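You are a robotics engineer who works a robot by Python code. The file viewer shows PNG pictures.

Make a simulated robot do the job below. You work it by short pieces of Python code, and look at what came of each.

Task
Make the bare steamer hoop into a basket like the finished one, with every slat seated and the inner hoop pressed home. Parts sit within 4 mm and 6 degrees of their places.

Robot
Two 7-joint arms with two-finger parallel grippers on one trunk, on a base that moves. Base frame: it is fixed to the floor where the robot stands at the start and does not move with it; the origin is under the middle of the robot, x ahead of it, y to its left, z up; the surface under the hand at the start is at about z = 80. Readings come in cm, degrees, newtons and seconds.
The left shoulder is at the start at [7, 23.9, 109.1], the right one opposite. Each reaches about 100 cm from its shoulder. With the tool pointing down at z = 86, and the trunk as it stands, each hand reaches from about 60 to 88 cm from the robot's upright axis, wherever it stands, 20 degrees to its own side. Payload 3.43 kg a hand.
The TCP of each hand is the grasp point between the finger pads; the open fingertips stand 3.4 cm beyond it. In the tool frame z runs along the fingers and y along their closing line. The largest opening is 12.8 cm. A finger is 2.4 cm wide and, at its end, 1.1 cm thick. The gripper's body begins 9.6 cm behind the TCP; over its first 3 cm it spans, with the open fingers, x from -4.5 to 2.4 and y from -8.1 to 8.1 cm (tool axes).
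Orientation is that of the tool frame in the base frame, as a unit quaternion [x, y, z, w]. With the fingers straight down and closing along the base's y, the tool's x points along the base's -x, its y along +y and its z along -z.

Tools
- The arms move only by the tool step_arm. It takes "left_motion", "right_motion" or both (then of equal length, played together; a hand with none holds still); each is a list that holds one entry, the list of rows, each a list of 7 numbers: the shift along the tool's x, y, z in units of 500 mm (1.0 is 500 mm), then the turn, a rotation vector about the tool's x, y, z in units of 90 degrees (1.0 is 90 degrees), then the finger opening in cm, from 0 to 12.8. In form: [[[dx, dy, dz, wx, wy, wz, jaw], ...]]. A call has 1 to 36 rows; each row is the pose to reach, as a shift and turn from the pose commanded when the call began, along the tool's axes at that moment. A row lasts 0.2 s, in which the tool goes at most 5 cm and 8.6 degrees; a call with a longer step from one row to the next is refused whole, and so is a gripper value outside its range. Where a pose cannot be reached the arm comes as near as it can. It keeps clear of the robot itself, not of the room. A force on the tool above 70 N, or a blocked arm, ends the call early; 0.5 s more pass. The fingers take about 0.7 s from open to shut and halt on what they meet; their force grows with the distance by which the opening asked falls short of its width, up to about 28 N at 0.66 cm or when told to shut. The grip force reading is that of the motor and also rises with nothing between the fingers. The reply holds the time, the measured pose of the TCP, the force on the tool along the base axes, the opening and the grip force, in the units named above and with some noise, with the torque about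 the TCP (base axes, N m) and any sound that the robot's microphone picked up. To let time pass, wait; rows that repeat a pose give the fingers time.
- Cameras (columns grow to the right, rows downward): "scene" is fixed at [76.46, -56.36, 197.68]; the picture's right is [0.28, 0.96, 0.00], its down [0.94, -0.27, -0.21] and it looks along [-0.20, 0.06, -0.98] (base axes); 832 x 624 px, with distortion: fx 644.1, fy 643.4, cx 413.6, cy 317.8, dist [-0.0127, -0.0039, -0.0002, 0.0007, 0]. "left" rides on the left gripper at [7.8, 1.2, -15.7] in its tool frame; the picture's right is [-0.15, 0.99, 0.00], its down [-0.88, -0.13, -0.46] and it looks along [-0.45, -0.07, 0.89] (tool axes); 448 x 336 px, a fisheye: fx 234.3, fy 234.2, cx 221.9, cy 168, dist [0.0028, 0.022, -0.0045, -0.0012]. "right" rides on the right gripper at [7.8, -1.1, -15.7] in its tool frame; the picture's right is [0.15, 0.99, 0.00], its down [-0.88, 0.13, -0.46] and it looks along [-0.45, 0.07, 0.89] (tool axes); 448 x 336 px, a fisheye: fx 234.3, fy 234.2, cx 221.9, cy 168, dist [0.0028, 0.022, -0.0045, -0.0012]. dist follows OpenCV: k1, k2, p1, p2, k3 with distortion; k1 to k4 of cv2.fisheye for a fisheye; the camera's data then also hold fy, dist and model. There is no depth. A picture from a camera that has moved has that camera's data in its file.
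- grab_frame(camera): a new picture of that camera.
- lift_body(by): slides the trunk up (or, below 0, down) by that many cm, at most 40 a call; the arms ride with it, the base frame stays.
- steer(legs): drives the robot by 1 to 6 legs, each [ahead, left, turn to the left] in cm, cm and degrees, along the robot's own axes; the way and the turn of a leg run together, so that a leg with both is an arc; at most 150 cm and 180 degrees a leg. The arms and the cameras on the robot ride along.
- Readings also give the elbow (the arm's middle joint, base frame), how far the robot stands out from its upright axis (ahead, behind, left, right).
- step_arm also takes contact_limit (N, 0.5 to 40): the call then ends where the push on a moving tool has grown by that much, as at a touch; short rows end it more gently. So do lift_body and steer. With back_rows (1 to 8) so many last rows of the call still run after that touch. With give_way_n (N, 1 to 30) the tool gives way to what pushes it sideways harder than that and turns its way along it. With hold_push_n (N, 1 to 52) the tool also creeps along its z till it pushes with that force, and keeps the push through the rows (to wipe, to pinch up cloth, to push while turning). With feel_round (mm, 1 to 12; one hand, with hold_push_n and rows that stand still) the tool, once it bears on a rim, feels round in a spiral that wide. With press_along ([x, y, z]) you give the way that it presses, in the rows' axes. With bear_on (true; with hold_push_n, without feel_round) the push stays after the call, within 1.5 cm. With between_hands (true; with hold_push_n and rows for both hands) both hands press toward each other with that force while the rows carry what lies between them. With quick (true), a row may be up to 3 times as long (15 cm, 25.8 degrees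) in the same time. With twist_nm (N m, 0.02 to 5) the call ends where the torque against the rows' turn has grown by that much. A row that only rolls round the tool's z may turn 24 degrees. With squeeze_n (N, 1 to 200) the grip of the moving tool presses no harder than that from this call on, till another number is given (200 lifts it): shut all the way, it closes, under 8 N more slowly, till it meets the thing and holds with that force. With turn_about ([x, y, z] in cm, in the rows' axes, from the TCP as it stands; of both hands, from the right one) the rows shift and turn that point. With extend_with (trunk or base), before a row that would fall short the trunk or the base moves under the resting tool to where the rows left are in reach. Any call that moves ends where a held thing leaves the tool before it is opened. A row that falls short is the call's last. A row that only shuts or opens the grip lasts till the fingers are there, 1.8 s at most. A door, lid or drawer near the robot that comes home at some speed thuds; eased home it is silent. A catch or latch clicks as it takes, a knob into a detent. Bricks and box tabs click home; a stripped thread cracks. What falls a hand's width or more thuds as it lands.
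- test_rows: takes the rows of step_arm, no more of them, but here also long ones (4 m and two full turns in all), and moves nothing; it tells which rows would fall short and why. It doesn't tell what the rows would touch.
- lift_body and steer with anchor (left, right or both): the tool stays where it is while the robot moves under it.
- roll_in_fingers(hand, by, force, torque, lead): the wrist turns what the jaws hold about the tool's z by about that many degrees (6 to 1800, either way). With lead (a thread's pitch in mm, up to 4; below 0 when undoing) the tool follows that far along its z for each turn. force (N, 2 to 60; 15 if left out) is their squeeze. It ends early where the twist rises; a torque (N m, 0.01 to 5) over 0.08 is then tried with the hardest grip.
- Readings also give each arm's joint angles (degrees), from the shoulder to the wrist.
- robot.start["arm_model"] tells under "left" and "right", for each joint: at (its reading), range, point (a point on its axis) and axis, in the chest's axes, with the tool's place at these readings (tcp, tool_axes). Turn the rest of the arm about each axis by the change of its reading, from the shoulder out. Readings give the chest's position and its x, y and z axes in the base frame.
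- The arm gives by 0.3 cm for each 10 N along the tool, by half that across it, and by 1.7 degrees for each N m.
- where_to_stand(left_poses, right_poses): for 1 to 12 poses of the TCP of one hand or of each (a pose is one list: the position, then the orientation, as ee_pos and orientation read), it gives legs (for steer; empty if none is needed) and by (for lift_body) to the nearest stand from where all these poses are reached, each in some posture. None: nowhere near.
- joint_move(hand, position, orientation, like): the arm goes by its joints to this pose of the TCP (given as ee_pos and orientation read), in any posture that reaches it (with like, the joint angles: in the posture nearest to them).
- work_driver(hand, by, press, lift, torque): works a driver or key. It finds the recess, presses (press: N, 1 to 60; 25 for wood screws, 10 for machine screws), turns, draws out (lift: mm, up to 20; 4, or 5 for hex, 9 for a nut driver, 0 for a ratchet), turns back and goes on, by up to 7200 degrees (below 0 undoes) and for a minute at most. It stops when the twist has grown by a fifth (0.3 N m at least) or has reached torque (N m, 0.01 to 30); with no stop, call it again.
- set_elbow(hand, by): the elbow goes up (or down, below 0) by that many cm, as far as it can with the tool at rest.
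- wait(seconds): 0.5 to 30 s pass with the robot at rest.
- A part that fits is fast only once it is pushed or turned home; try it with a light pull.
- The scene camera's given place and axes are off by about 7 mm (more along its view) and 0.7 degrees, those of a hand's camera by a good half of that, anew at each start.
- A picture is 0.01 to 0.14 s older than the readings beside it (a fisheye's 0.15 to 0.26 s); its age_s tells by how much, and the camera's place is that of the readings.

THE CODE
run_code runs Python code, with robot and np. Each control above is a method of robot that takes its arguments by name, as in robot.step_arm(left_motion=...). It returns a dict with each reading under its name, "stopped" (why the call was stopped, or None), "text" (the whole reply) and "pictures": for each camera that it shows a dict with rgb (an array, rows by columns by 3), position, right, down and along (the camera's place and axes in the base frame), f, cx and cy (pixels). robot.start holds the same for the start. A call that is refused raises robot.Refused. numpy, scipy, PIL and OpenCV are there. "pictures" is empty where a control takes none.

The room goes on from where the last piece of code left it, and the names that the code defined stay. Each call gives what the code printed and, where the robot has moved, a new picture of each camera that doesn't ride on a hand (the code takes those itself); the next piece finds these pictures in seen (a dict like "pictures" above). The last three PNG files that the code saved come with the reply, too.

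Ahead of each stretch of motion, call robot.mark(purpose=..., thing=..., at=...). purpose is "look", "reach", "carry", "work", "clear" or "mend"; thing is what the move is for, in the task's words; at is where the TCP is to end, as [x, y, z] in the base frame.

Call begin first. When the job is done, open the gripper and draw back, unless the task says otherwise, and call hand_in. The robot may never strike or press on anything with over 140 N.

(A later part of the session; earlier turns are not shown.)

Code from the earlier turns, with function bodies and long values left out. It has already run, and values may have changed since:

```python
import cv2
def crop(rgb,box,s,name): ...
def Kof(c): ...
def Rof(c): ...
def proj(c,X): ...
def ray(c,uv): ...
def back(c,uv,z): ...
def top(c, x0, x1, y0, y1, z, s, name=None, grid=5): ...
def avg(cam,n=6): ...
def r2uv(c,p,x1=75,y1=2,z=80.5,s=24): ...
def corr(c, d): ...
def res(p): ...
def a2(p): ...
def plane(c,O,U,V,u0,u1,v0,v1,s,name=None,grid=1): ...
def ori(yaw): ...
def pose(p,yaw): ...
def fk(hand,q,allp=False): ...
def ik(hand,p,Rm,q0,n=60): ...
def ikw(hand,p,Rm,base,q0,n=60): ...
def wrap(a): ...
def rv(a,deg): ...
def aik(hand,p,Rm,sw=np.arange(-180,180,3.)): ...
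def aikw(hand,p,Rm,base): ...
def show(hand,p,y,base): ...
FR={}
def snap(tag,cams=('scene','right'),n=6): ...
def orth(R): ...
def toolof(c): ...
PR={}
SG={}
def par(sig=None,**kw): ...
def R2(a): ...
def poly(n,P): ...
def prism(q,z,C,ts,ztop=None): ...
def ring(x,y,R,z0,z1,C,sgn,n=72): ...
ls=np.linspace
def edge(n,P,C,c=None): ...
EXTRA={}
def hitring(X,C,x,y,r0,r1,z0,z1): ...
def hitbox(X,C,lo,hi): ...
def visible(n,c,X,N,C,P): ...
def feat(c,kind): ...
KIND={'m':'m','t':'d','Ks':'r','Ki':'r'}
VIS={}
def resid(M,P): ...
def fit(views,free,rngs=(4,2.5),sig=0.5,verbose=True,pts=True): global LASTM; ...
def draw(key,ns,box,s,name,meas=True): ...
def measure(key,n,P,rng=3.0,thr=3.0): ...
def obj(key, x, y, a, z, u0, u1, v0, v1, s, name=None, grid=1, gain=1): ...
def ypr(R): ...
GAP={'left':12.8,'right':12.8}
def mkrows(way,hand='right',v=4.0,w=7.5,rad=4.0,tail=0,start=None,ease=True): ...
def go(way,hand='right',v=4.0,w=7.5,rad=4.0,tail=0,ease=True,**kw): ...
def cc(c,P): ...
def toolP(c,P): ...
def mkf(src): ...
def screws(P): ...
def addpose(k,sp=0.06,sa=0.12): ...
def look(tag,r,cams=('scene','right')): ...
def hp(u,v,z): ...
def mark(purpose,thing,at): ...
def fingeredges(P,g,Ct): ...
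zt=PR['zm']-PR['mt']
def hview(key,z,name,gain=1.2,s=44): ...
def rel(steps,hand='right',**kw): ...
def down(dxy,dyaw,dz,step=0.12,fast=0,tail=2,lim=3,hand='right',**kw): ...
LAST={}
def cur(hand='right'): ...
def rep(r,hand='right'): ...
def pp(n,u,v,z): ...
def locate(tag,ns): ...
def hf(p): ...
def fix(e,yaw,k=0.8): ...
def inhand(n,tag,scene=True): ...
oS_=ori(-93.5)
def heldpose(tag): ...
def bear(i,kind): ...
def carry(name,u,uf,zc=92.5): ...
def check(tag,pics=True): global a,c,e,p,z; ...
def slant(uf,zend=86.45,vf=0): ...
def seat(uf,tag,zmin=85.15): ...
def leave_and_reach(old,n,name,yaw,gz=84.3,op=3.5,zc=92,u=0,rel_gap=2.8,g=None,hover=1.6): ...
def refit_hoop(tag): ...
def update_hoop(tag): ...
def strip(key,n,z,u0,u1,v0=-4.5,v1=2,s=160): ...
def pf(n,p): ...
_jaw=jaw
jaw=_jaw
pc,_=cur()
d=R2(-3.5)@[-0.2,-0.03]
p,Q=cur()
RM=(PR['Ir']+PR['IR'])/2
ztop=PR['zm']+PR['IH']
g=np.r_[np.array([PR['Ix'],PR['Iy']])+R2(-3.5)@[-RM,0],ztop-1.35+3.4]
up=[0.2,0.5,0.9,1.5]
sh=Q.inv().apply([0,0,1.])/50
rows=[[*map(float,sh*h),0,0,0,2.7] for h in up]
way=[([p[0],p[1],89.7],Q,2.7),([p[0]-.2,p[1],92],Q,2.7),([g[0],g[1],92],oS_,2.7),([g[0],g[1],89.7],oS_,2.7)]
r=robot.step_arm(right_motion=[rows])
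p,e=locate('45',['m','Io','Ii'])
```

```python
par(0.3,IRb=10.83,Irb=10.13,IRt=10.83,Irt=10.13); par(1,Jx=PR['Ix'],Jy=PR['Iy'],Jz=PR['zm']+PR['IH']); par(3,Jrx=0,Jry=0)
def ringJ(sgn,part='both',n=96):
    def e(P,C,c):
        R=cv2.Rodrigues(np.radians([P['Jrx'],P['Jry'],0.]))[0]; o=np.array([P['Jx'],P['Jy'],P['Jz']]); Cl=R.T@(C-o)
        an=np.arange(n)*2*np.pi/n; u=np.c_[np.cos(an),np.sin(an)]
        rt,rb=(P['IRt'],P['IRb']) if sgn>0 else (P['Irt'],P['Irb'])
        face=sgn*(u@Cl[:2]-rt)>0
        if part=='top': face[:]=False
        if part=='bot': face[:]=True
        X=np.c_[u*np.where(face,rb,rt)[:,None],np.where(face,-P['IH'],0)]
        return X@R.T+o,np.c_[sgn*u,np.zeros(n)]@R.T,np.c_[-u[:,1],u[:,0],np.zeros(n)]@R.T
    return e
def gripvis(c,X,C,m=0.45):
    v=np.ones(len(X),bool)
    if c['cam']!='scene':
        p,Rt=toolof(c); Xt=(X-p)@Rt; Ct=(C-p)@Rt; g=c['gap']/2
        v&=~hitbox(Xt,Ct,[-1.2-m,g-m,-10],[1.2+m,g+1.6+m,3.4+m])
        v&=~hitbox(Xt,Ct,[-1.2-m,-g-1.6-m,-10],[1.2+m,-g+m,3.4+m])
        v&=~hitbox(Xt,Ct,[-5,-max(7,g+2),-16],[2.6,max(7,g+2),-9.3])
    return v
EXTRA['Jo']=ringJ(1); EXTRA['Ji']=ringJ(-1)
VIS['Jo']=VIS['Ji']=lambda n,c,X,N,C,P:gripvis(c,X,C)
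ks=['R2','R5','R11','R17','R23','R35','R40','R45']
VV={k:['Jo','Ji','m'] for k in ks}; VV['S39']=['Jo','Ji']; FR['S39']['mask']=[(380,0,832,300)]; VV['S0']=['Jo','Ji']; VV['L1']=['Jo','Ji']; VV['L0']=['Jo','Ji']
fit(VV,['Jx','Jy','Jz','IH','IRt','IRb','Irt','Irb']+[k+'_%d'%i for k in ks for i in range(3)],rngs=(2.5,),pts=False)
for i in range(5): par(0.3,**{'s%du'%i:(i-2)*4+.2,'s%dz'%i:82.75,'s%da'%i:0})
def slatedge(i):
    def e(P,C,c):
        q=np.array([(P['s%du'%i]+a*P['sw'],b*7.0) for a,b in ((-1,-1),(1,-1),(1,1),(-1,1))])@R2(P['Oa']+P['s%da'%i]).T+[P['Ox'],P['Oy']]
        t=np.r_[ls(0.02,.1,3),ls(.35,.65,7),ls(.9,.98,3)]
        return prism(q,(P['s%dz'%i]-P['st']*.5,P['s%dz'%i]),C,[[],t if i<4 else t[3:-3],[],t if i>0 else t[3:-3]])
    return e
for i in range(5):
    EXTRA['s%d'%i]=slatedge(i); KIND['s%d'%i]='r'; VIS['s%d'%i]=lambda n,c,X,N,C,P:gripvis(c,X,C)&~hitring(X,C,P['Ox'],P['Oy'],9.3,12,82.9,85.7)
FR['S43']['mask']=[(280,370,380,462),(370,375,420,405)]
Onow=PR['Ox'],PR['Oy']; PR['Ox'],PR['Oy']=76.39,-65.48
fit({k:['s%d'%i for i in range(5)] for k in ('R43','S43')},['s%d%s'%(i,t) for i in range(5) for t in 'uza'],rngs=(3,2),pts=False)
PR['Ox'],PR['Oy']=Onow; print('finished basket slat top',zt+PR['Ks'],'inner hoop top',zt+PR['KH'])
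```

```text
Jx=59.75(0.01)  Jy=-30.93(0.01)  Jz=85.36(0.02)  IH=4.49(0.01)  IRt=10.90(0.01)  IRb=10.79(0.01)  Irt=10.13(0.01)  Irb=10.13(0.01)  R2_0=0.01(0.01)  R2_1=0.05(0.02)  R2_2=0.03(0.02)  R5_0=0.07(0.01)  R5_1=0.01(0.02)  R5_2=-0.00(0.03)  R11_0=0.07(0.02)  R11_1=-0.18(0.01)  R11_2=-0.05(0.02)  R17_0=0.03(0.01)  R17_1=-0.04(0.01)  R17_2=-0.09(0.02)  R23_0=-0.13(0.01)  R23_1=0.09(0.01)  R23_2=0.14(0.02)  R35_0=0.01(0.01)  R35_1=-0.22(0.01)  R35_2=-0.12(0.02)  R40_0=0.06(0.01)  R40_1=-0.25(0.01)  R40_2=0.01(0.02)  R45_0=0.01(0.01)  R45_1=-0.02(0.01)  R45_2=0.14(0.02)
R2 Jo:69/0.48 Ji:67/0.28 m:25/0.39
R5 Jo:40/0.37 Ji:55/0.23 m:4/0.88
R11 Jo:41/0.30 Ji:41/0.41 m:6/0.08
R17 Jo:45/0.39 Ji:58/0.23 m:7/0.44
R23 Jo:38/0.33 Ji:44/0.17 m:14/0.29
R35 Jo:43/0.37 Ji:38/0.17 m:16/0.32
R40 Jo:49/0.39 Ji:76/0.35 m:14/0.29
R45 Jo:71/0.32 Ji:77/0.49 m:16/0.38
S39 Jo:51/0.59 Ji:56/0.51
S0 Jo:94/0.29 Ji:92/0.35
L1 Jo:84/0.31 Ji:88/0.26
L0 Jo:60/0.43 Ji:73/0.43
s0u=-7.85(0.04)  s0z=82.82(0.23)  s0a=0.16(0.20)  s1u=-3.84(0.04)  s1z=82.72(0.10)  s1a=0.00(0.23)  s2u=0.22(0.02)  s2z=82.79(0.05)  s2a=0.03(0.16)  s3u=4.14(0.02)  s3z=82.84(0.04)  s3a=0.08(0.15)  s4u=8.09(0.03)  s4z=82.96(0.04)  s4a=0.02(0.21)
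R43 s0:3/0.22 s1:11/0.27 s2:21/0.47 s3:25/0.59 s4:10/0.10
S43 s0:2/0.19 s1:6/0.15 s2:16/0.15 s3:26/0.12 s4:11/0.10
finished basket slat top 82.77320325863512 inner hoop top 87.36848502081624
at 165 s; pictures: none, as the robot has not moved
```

```python
p,e=locate('45',['m','Jo','Ji'])
GAP['right']=2.0
r=down((g[:2]-p[:2])*0.9,fix(e,-93.5,0.5),cur()[0][2]-87.42,step=0.2,fast=1.8,tail=0,lim=3)
assert r['stopped'] is None
r=jaw(0,3)
look('46',r); p,e=locate('46',['m','Jo','Ji'])
mark("carry","inner hoop",hp(-RM,0,89.4))
p,Q=cur()
r=go([([p[0],p[1],94.5],Q,0)],v=1.5,tail=3)
look('47',r,('scene','right','left'))
def ringfit(tag,guess,views=None):
    par(1,Jx=guess[0],Jy=guess[1],Jz=guess[2]); SG['Jrx']=(0,5); SG['Jry']=(0,5)
    fit(views or {'R'+tag:['Jo','Ji']},['Jx','Jy','Jz','Jrx','Jry'],rngs=(10,5,2.5),pts=False)
p,Q=cur(); ringfit('47',np.r_[p[:2]+R2(-3.5)@[RM,0],p[2]-2.3])
draw('R47',['Jo','Ji'],(0,0,448,260),3,'a.png'); draw('L47',['Jo','Ji'],(0,40,200,200),5,'b.png')
```

```text
seen pose [ 49.47 -30.16  90.01] [-93.49   0.16   0.28] m:16/0.40 Jo:70/0.32 Ji:74/0.29
t 167.0 stop: None | pos [ 49.29 -30.35  87.3 ] ypr [-93.96   0.17   0.22] F [0.0, -0.2, 0.5] Fmean None M [-0.01, -0.02, -0.01] gap 2.02 grip 0.1 q [102.8, 22.1, -101.3, 120.5, -83.0, 78.3, 18.6]
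t 167.9 stop: None | pos [ 49.22 -30.33  87.32] ypr [-93.89  -0.06   0.12] F [0.5, 0.4, 0.2] Fmean [-0.01, 0.13, 0.15] M [0.02, -0.01, -0.02] gap 0.69 grip 27.8 q [102.9, 21.9, -101.3, 120.6, -83.2, 78.4, 18.9]
seen pose [ 49.28 -30.33  87.35] [-93.87  -0.22   0.17] m:15/0.28 Jo:57/0.27 Ji:66/0.35
t 170.0 stop: None | pos [ 49.12 -30.2   94.43] ypr [-93.91   0.13   0.03] F [0.3, 0.8, -1.5] Fmean [0.26, 0.15, -0.96] M [0.04, 0.15, 0.0] gap 0.69 grip 28.1 q [108.3, 22.4, -95.8, 118.8, -74.6, 83.0, 16.5]
Jx=59.40(0.02)  Jy=-30.89(0.01)  Jz=92.41(0.03)  Jrx=0.52(0.13)  Jry=-0.06(0.15)
R47 Jo:56/0.29 Ji:64/0.29
at 170 s; pictures: scene, a.png, b.png
```

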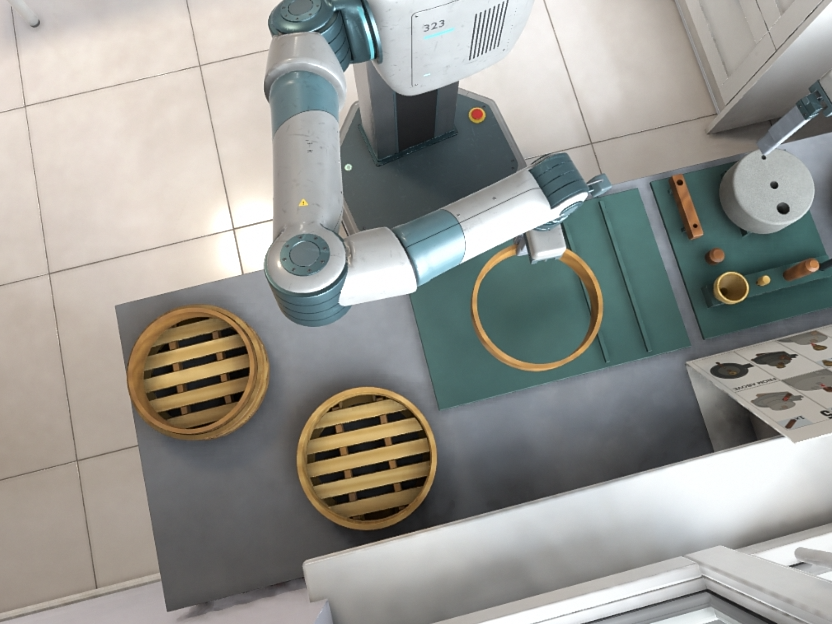

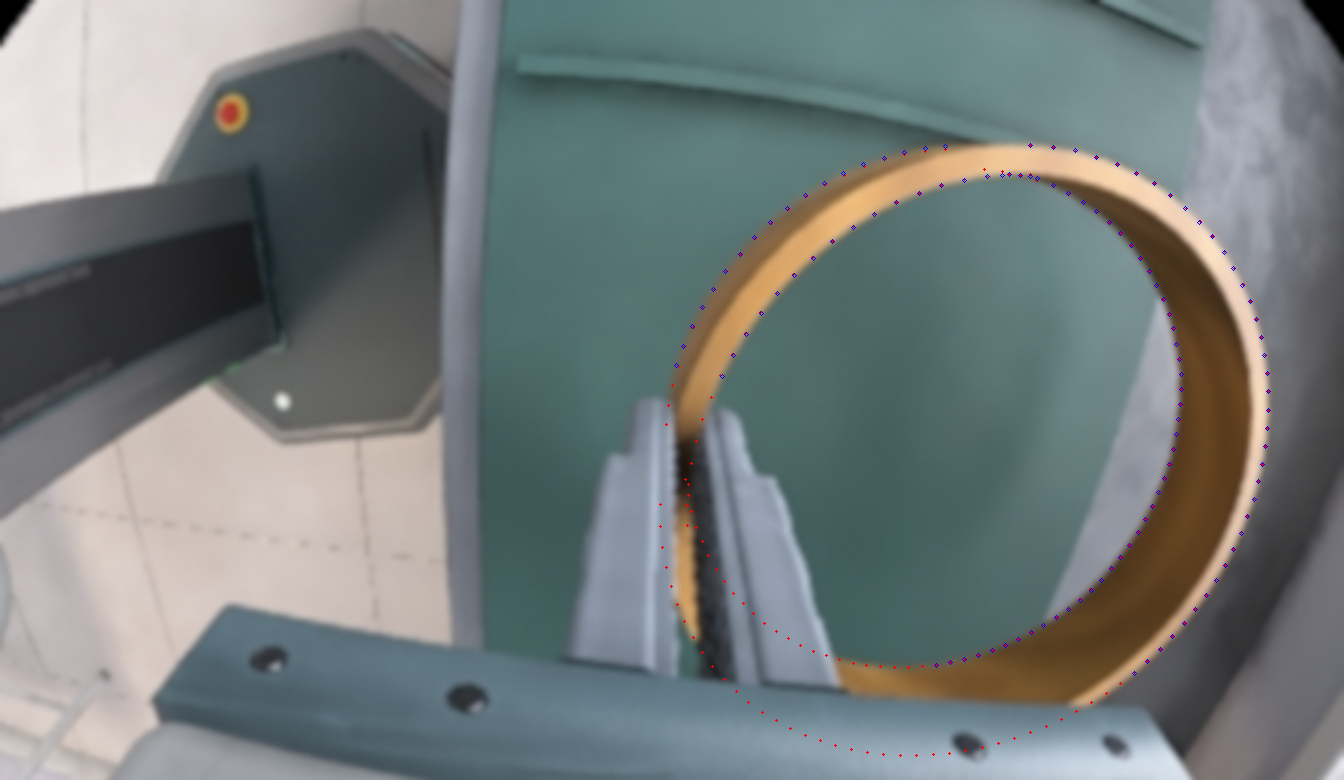

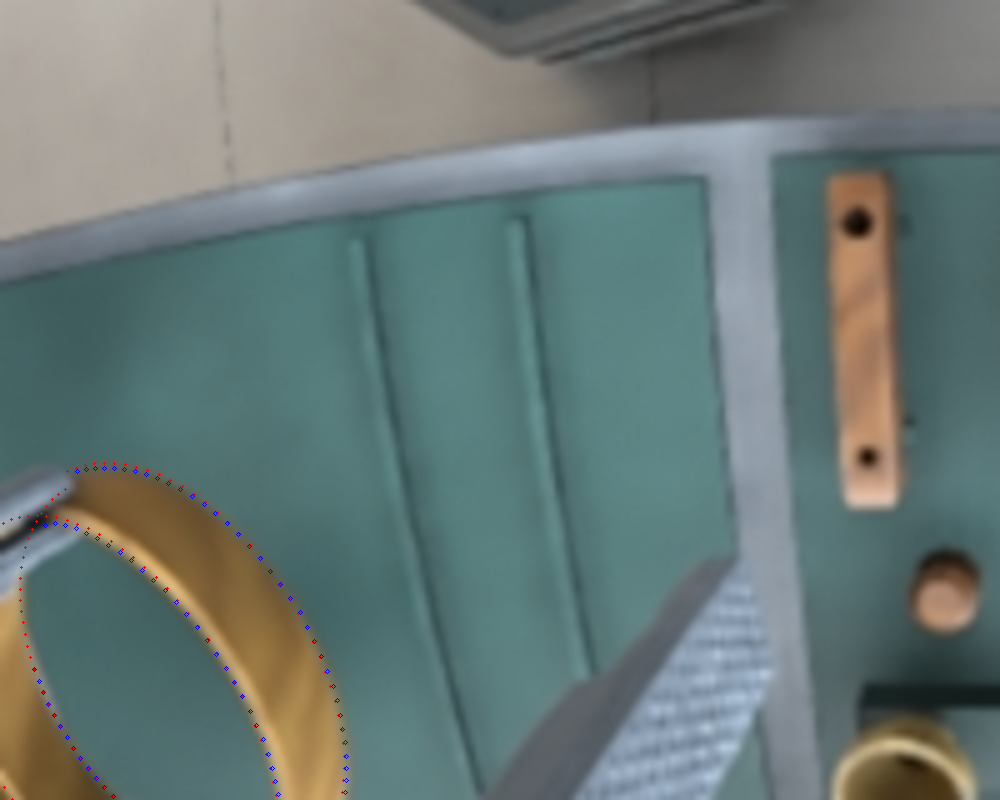

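```python
p,R=toolP(FR['R47'],PR); RT=R.T@(np.array([PR['Jx'],PR['Jy'],PR['Jz']])-p); RR=R.T@cv2.Rodrigues(np.radians([PR['Jrx'],PR['Jry'],0.]))[0]; print(RT)
for k in FR: FR[k].setdefault('Iat',True)
p,Q=cur(); t=hp(0,0,90.9)-oS_.apply(RT)+[0.05,0.05,0]
r=go([([t[0]-.3,t[1]+.5,94.6],oS_,0),(t,oS_,0)],v=2.6,rad=1.5,tail=3)
def ringfromtool(tag):
    p,R=toolP(FR['R'+tag],PR); o=p+R@RT; n=(R@RR)[:,2]
    PR.update(Jx=o[0],Jy=o[1],Jz=o[2],Jrx=np.degrees(-n[1]),Jry=np.degrees(n[0]))
    print('ring by tool: top centre',hf(o),'z %.2f'%o[2],'bottom centre',hf(o-n*PR['IH']),'tilt %.2f %.2f'%(PR['Jrx'],PR['Jry']))
def ringhide(X,C,P,m=0.35): return hitring(X,C,P['Jx'],P['Jy'],0,P['IRt']+m,max(P['Jz']-P['IH'],85.9),P['Jz'])
EXTRA['Ov']=lambda P,C,c:ring(P['Ox'],P['Oy'],P['OR'],zt,zt+P['OH'],C,1,120)
VIS['Ov']=lambda n,c,X,N,C,P:gripvis(c,X,C)&~ringhide(X,C,P)
VIS['Jo']=lambda n,c,X,N,C,P:gripvis(c,X,C)&~hitring(X,C,P['Ox'],P['Oy'],0,P['OR']+.35,zt,zt+P['OH'])
def lookr(tag):
    look(tag,LAST['r'],('scene','right','left'))
    for k in 'RSL': FR[k+tag]['Iat']=False
lookr('48'); ringfromtool('48'); p,e=locate('48',['m','Ov','Ko','t']); ringfromtool('48')
draw('R48',['Jo','Ji','Ov','m'],(0,0,448,260),3,'a.png'); hview('S48',PR['Jz'],'b.png',1.2); hview('S48',85.9,'c.png',1.2);
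```

```text
[ 0.03 10.44  2.  ]
t 174.8 stop: None | pos [ 66.11 -64.98  92.98] ypr [-93.25  -0.12   0.07] F [-0.2, 0.1, -0.9] Fmean [0.08, 0.16, -1.08] M [0.0, 0.1, -0.02] gap 0.69 grip 28.2 q [106.7, 60.0, -101.2, 100.8, -81.4, 91.4, -38.5]
ring by tool: top centre [ 0.28 -0.14] z 91.03 bottom centre [ 0.31 -0.11] tilt 0.45 -0.39
seen pose [ 66.03 -65.16  93.22] [-93.23   0.05  -0.01] m:4/0.13 Ov:31/0.32 t:6/0.13
ring by tool: top centre [ 0.23 -0.24] z 91.20 bottom centre [ 0.24 -0.21] tilt 0.38 -0.17
at 175 s; pictures: scene, a.png, b.png, c.png
```

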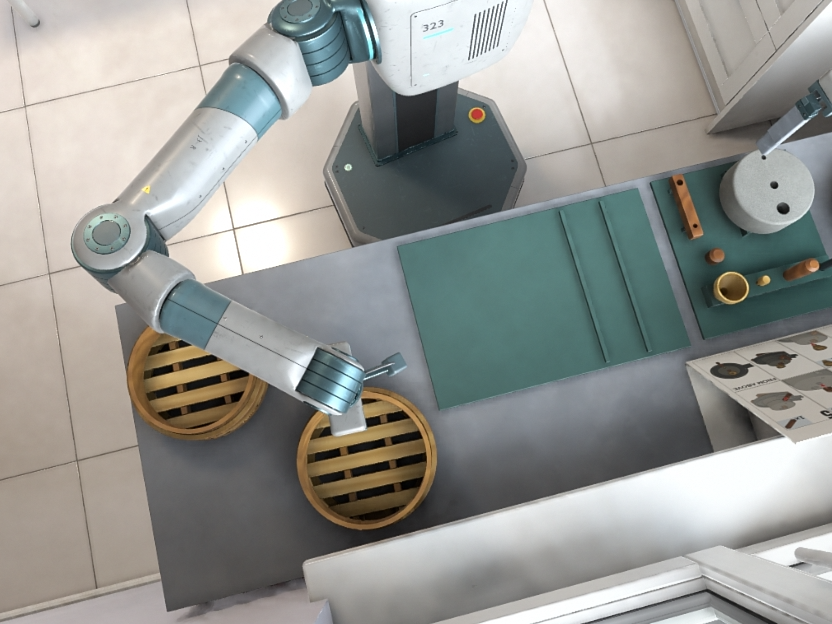

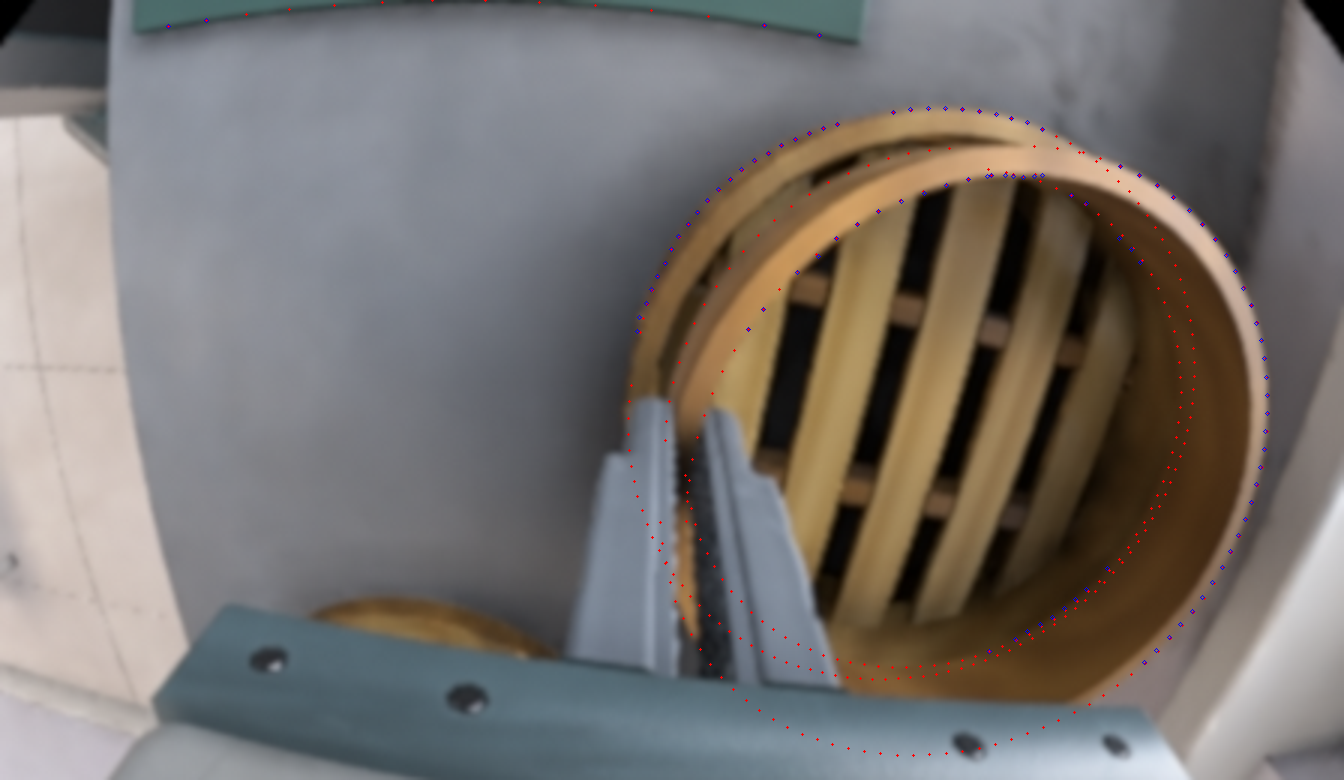

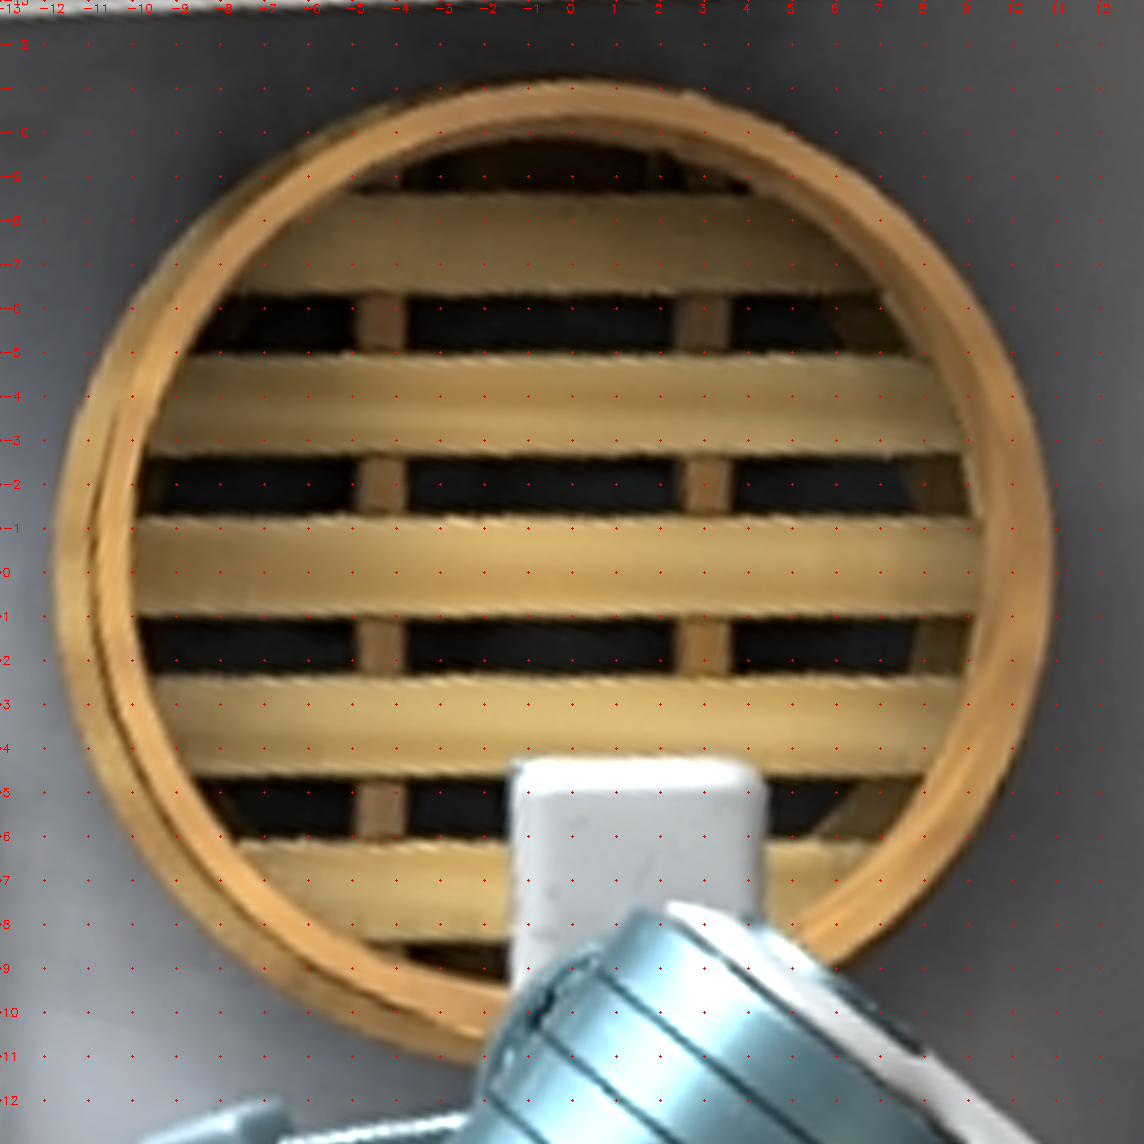

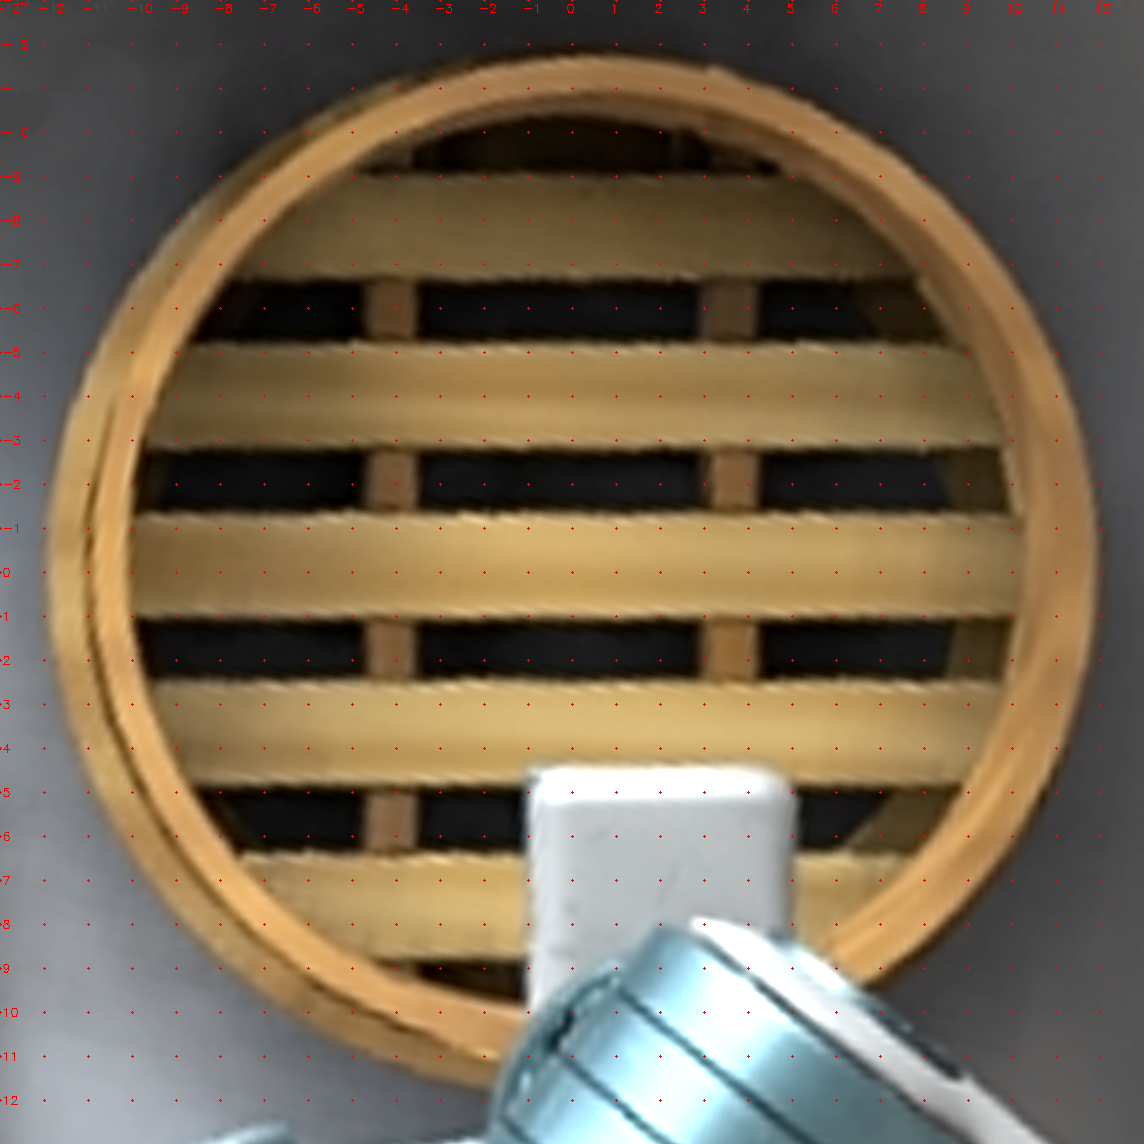

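```python
EXTRA['Jt']=ringJ(-1,'top',360); KIND['Jt']='r'
def visJt(n,c,X,N,C,P):
    v=gripvis(c,X,C)&(((C-X)*N).sum(1)<0)
    for Y in (X,X+0.5*N):
        t=(82.7-Y[:,2])/(C[2]-Y[:,2]); q=(Y[:,:2]+t[:,None]*(C[:2]-Y[:,:2])-[P['Ox'],P['Oy']])@R2(P['Oa'])
        v&=(abs(((q[:,0]-.17)%4)-2)<0.45)&(abs(abs(q[:,1])-4)>1.1)
    return v
VIS['Jt']=visJt
def ringscene(tag,mask=((280,330,372,440),(360,345,412,385))):
    FR['S'+tag]['mask']=mask; pc,Q=cur(); PR['Jz']=(pc+Q.apply(RT))[2]
    for k in ('Jx','Jy'): SG[k]=(PR[k],1)
    fit({'S'+tag:['Jo','Jt']},['Jx','Jy'],rngs=(3,2),pts=False); q=hf([PR['Jx'],PR['Jy']]); print('ring by scene',q,'top z %.2f'%PR['Jz']); return q
q=ringscene('48')
r=down(R2(-3.5)@[-0.26,0.13],[-0.2,0.1,0],0.5,step=0.15,tail=3,lim=3)
lookr('49'); ringfromtool('49'); p,e=locate('49',['m','Ov','Ko','t']); ringfromtool('49'); q=ringscene('49')
draw('R49',['Jo','Jt','Ov','m'],(150,0,448,260),4,'a.png'); hview('S49',PR['Jz'],'b.png',1.2);
```

```text
Traceback (most recent call last):
  File "code59", line 14, in <module>
    q=ringscene('48')
  File "code59", line 13, in ringscene
    fit({'S'+tag:['Jo','Jt']},['Jx','Jy'],rngs=(3,2),pts=False); q=hf([PR['Jx'],PR['Jy']]); print('ring by scene',q,'top z %.2f'%PR['Jz']); return q
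    ~~~^^^^^^^^^^^^^^^^^^^^^^^^^^^^^^^^^^^^^^^^^^^^^^^^^^^^^^^^
  File "code13", line 145, in fit
    s=least_squares(f,[PR[k] for k in free],max_nfev=8,diff_step=None,x_scale=1.0); PR.update(zip(free,s.x))
  File "code13", line 142, in f
    P=dict(PR); P.update(zip(free,x)); r=np.concatenate(resid(M,P))/sig
                                         ~~~~~~~~~~~~~~^^^^^^^^^^^^
ValueError: need at least one array to concatenate
at 175 s; pictures: none, as the robot has not moved
```

```python
EXTRA['Jt']=ringJ(-1,'both',360)
def visJt(n,c,X,N,C,P):
    v=gripvis(c,X,C)
    if c['cam']!='scene': v&=(((C-X)*N).sum(1)<0)
    Y=X+0.2*N
    t=(82.7-Y[:,2])/(C[2]-Y[:,2]); q=(Y[:,:2]+t[:,None]*(C[:2]-Y[:,:2])-[P['Ox'],P['Oy']])@R2(P['Oa'])
    v&=(abs(((q[:,0]-.17)%4)-2)<0.5)&(abs(abs(q[:,1])-4)>1.1)
    return v
VIS['Jt']=visJt
VIS['Jo']=lambda n,c,X,N,C,P:gripvis(c,X,C)&~hitring(X,C,P['Ox'],P['Oy'],0,P['OR']+(.35 if c['cam']!='scene' else -.05),zt,zt+P['OH'])
q=ringscene('48')
r=down(R2(-3.5)@[-0.26,0.13],[-0.2,0.1,0],0.5,step=0.15,tail=3,lim=3)
lookr('49'); ringfromtool('49'); p,e=locate('49',['m','Ov','Ko','t']); ringfromtool('49'); q=ringscene('49')
draw('R49',['Jo','Jt','Ov','m'],(150,0,448,260),4,'a.png'); hview('S49',PR['Jz'],'b.png',1.2);
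```

```text
Jx=76.46(0.01)  Jy=-65.49(0.01)
S48 Jo:23/0.32 Jt:78/0.49
ring by scene [ 0.22 -0.01] top z 91.00
t 176.4 stop: None | pos [ 65.88 -64.75  92.57] ypr [-93.25  -0.13   0.07] F [0.6, 0.4, -0.7] Fmean [0.13, 0.03, -1.45] M [0.03, 0.12, 0.0] gap 0.69 grip 28.0 q [106.3, 60.1, -101.3, 101.6, -81.7, 91.0, -37.9]
ring by tool: top centre [0.09 0.12] z 90.68 bottom centre [0.12 0.16] tilt 0.45 -0.41
seen pose [ 65.75 -64.82  92.82] [-93.17   0.11   0.01] m:6/0.18 Ov:30/0.30 t:6/0.14
ring by tool: top centre [-0.07  0.09] z 90.80 bottom centre [-0.06  0.12] tilt 0.40 -0.12
Jx=76.21(0.01)  Jy=-65.33(0.02)
S49 Jt:77/0.24
ring by scene [-0.03  0.14] top z 90.59
at 176 s; pictures: scene, a.png, b.png
```

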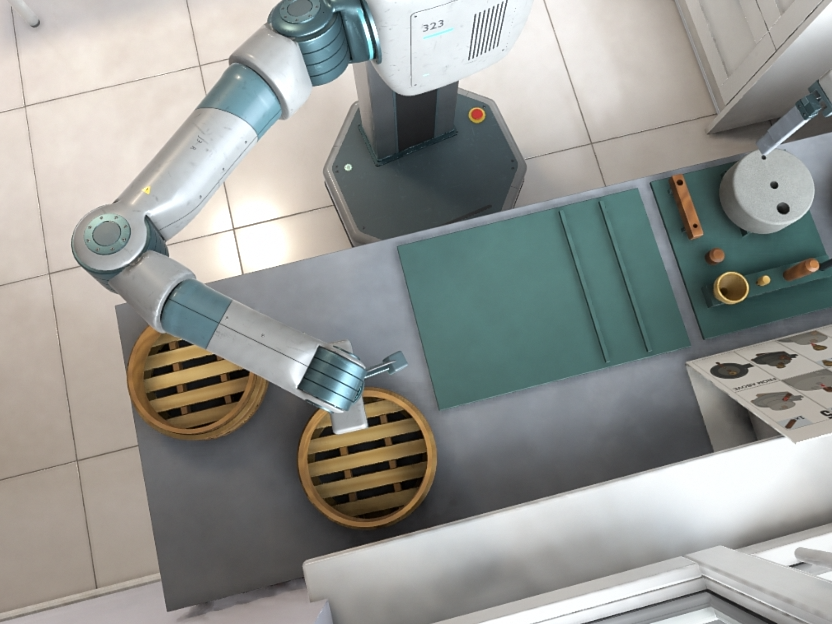

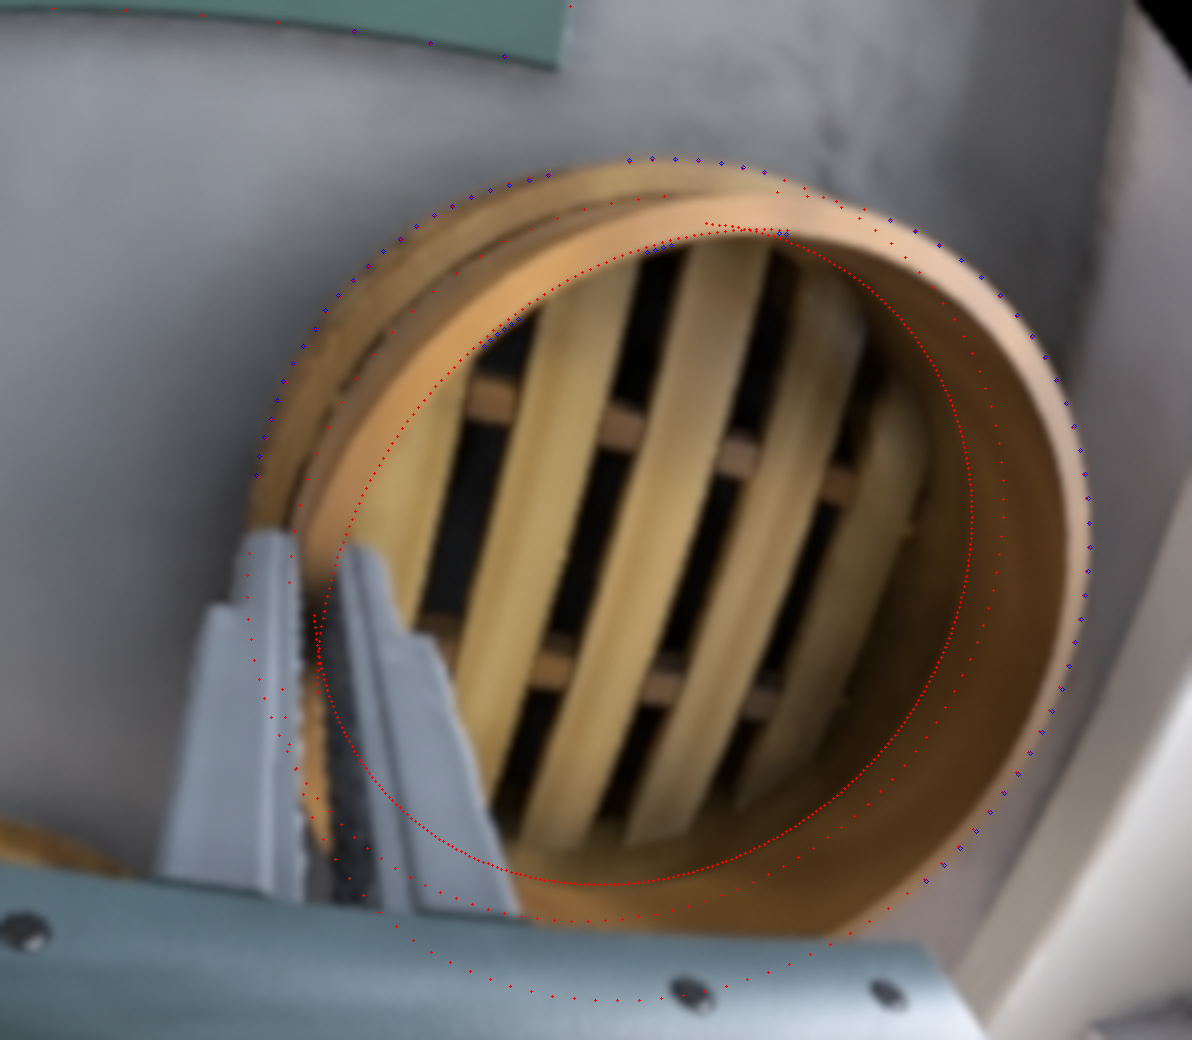

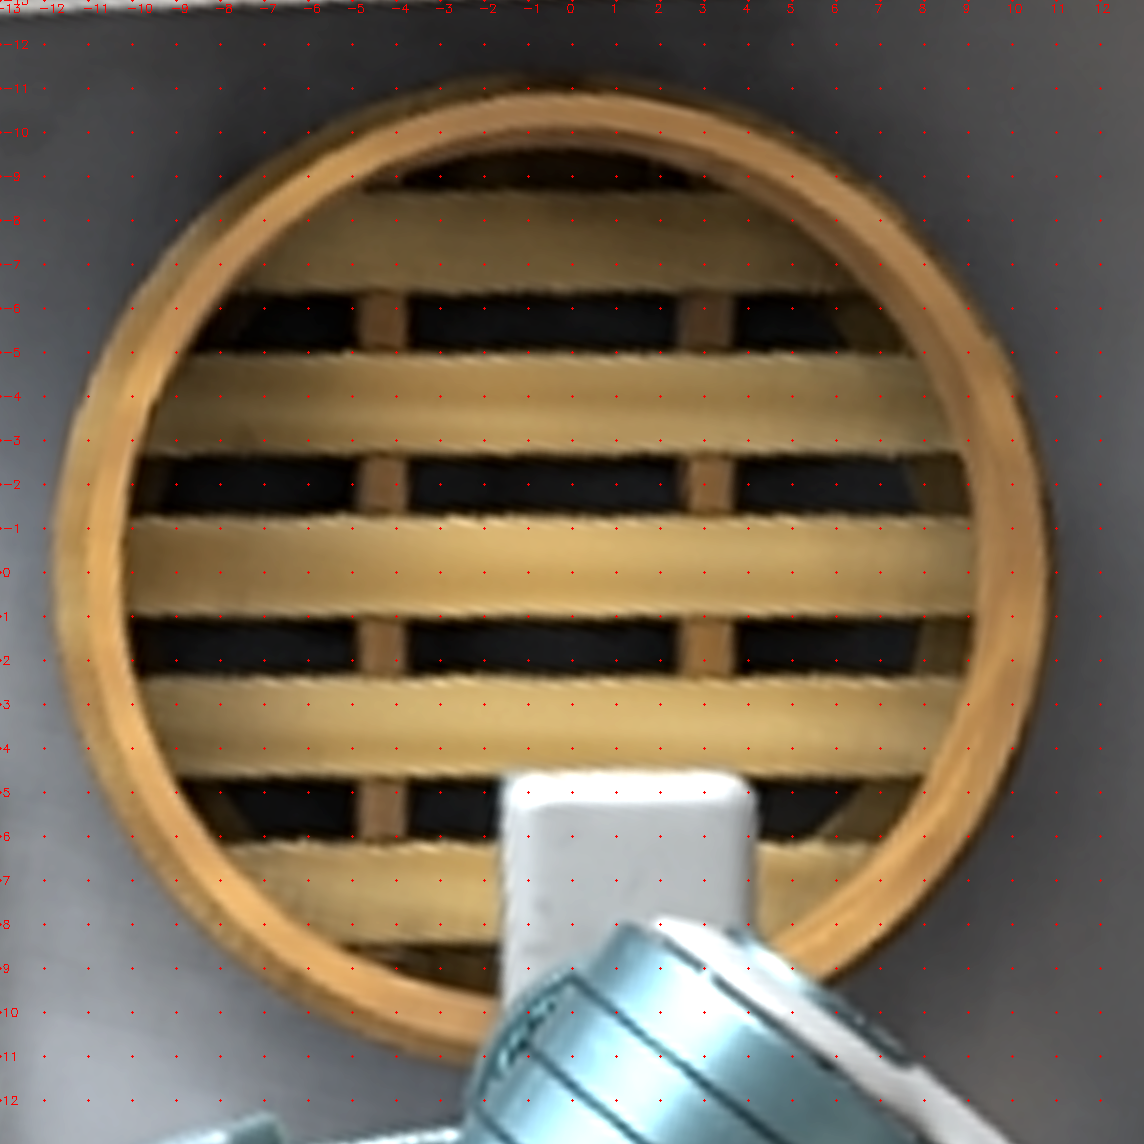

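```python
r=down(R2(-3.5)@[0.05,-0.14],[-0.15,0.0,0],3.5,step=0.16,tail=0,lim=2.5)
lookr('50'); ringfromtool('50'); p,e=locate('50',['m','Ov','Ko','t']); ringfromtool('50'); q=ringscene('50')
ringfromtool('50'); draw('R50',['Jo','Jt','Ov','m'],(150,0,448,260),4,'a.png'); hview('S50',PR['Jz'],'b.png',1.2);
```

```text
t 181.4 stop: stopped in row 22 (right hand): the force on the tool changed by as much as was asked; the commanded pose now lies on the row's line, as far along as the tool got | pos [ 65.89 -64.83  89.42] ypr [-93.32  -0.21   0.08] F [-0.7, 0.2, -1.6] Fmean None M [-0.04, 0.08, 0.0] gap 0.69 grip 27.8 q [103.2, 60.6, -101.8, 102.3, -84.0, 88.1, -37.6]
   > heard: snap
ring by tool: top centre [0.08 0.1 ] z 87.47 bottom centre [0.11 0.14] tilt 0.39 -0.48
seen pose [ 65.78 -64.93  89.59] [-93.28   0.11  -0.05] m:2/0.20 Ov:33/0.28 t:6/0.16
ring by tool: top centre [-0.03 -0.04] z 87.57 bottom centre [-0.02 -0.01] tilt 0.34 -0.12
Jx=76.25(0.01)  Jy=-65.46(0.02)
S50 Jt:73/0.18
ring by scene [0.01 0.01] top z 87.46
ring by tool: top centre [-0.03 -0.04] z 87.57 bottom centre [-0.02 -0.01] tilt 0.34 -0.12
at 181 s; pictures: scene, a.png, b.png
```

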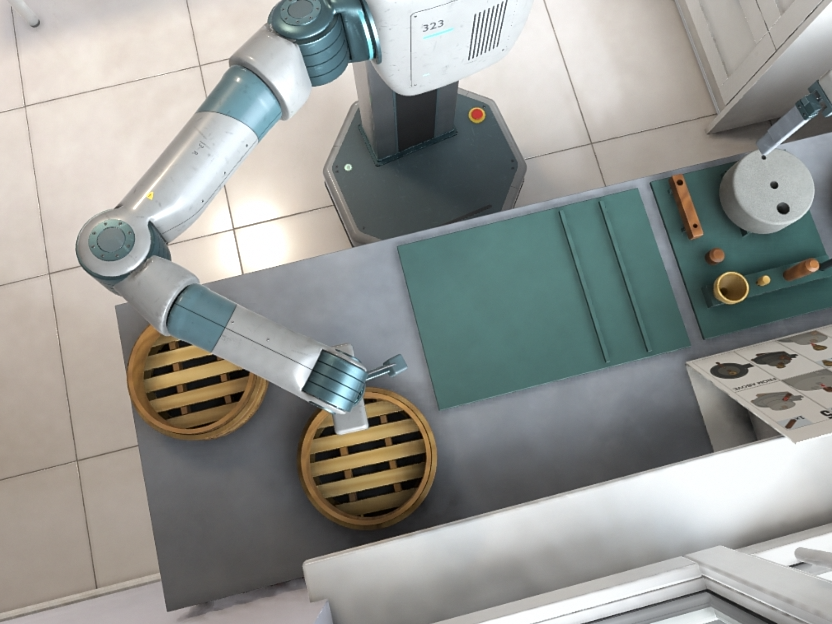

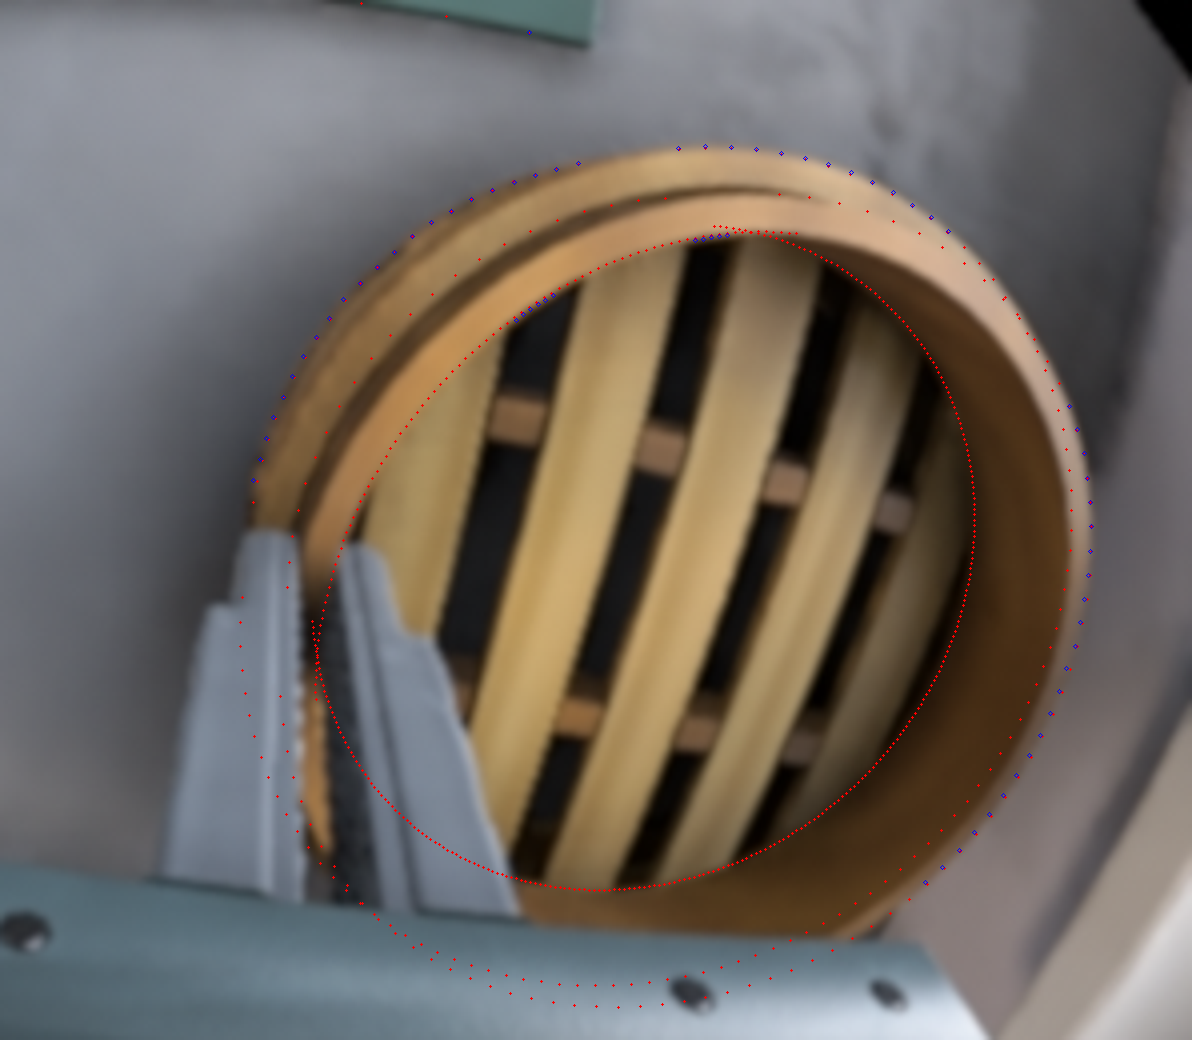

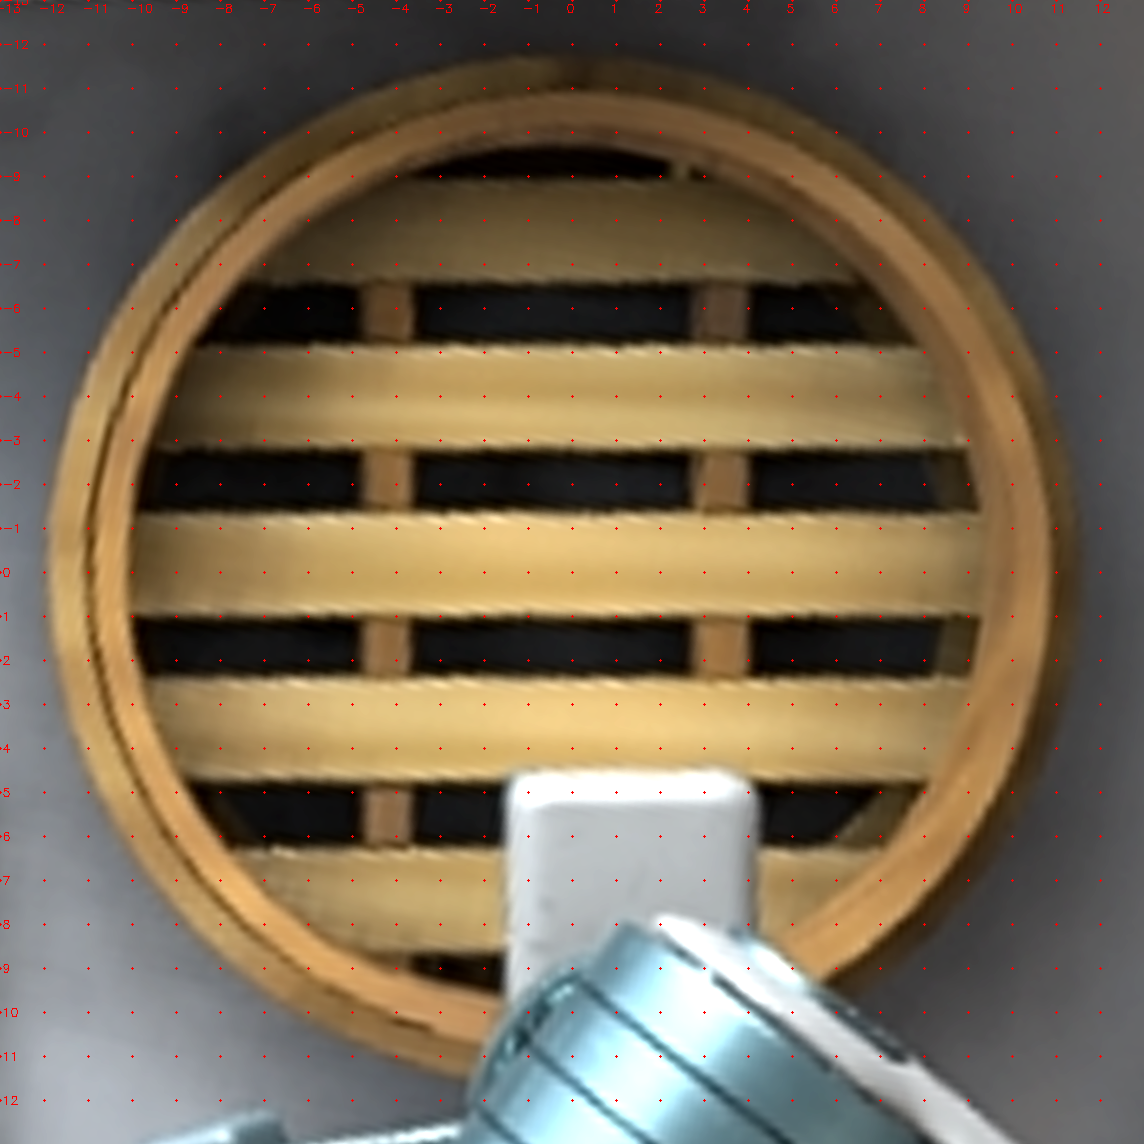

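```python
mark("work","inner hoop",hp(-RM,0,89.3))
r=robot.step_arm(right_motion=[[[0,0,0,0,0,0,0.]]*8],hold_push_n=20); rep(r); print(r['text'])
lookr('51'); ringfromtool('51'); p,e=locate('51',['m','Ov','Ko','t']); ringfromtool('51')
draw('R51',['Jo','Jt','Ov','m'],(150,0,448,260),4,'a.png'); hview('S51',PR['Jz'],'b.png',1.2);
```

```text
t 183.1 stop: None | pos [ 65.82 -64.76  89.4 ] ypr [-93.41  -0.4   -0.44] F [-2.1, -2.8, 19.9] Fmean [-1.15, -1.98, 15.3] M [-0.01, 0.13, -0.05] gap 0.69 grip 27.1 q [102.9, 60.3, -101.7, 102.0, -84.5, 88.3, -37.5]
time_s: 183.1
left_ee_pos: [46.83, 13.21, 109.76]
left_orientation: [-0.07, 0.998, 0.001, 0.001]
left_wrist_force: [-0.1, 0.1, 0.0]
left_mean force: [0.12, -0.08, -0.26]
left_moment: [-0.02, 0.01, -0.02]
left_finger_gap: 12.82
left_grasp_force: 0.0
left_joint angles: [124.0, 62.0, -95.9, 105.2, -67.9, 108.7, -134.0]
left_elbow: [19.6, 30.04, 121.39]
right_ee_pos: [65.88, -64.84, 89.4]
right_orientation: [0.728, 0.685, 0.0, 0.005]
right_wrist_force: [-2.1, -2.8, 19.9]
right_mean force: [-1.15, -1.98, 15.3]
right_moment: [-0.01, 0.13, -0.05]
right_finger_gap: 0.69
right_grasp_force: 27.1
right_joint angles: [102.9, 60.3, -101.7, 102.0, -84.5, 88.3, -37.5]
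right_elbow: [41.14, -88.26, 113.66]
right joints allow a turn about the tool's z of: [210.0, -130.0]
trunk travel left (down, up): [-57.0, 37.0]
robot x, y, heading: [2.2, -33.8, 8.1]
stands out: [65.2, 29.9, 68.0, 67.3]
chest position: [2.65, -33.36, 109.01]
chest axes: [[0.9899, 0.1415, -0.0016], [-0.1415, 0.9899, -0.0008], [0.0015, 0.001, 1.0]]
ring by tool: top centre [-0.05  0.18] z 87.48 bottom centre [-0.    0.18] tilt -0.08 -0.64
seen pose [ 65.76 -64.9   89.55] [-93.31  -0.05  -0.5 ] m:2/0.25 Ov:32/0.29 t:5/0.20
ring by tool: top centre [-0.05 -0.04] z 87.56 bottom centre [-0.03 -0.04] tilt -0.11 -0.28
at 183 s; pictures: scene, a.png, b.png
```

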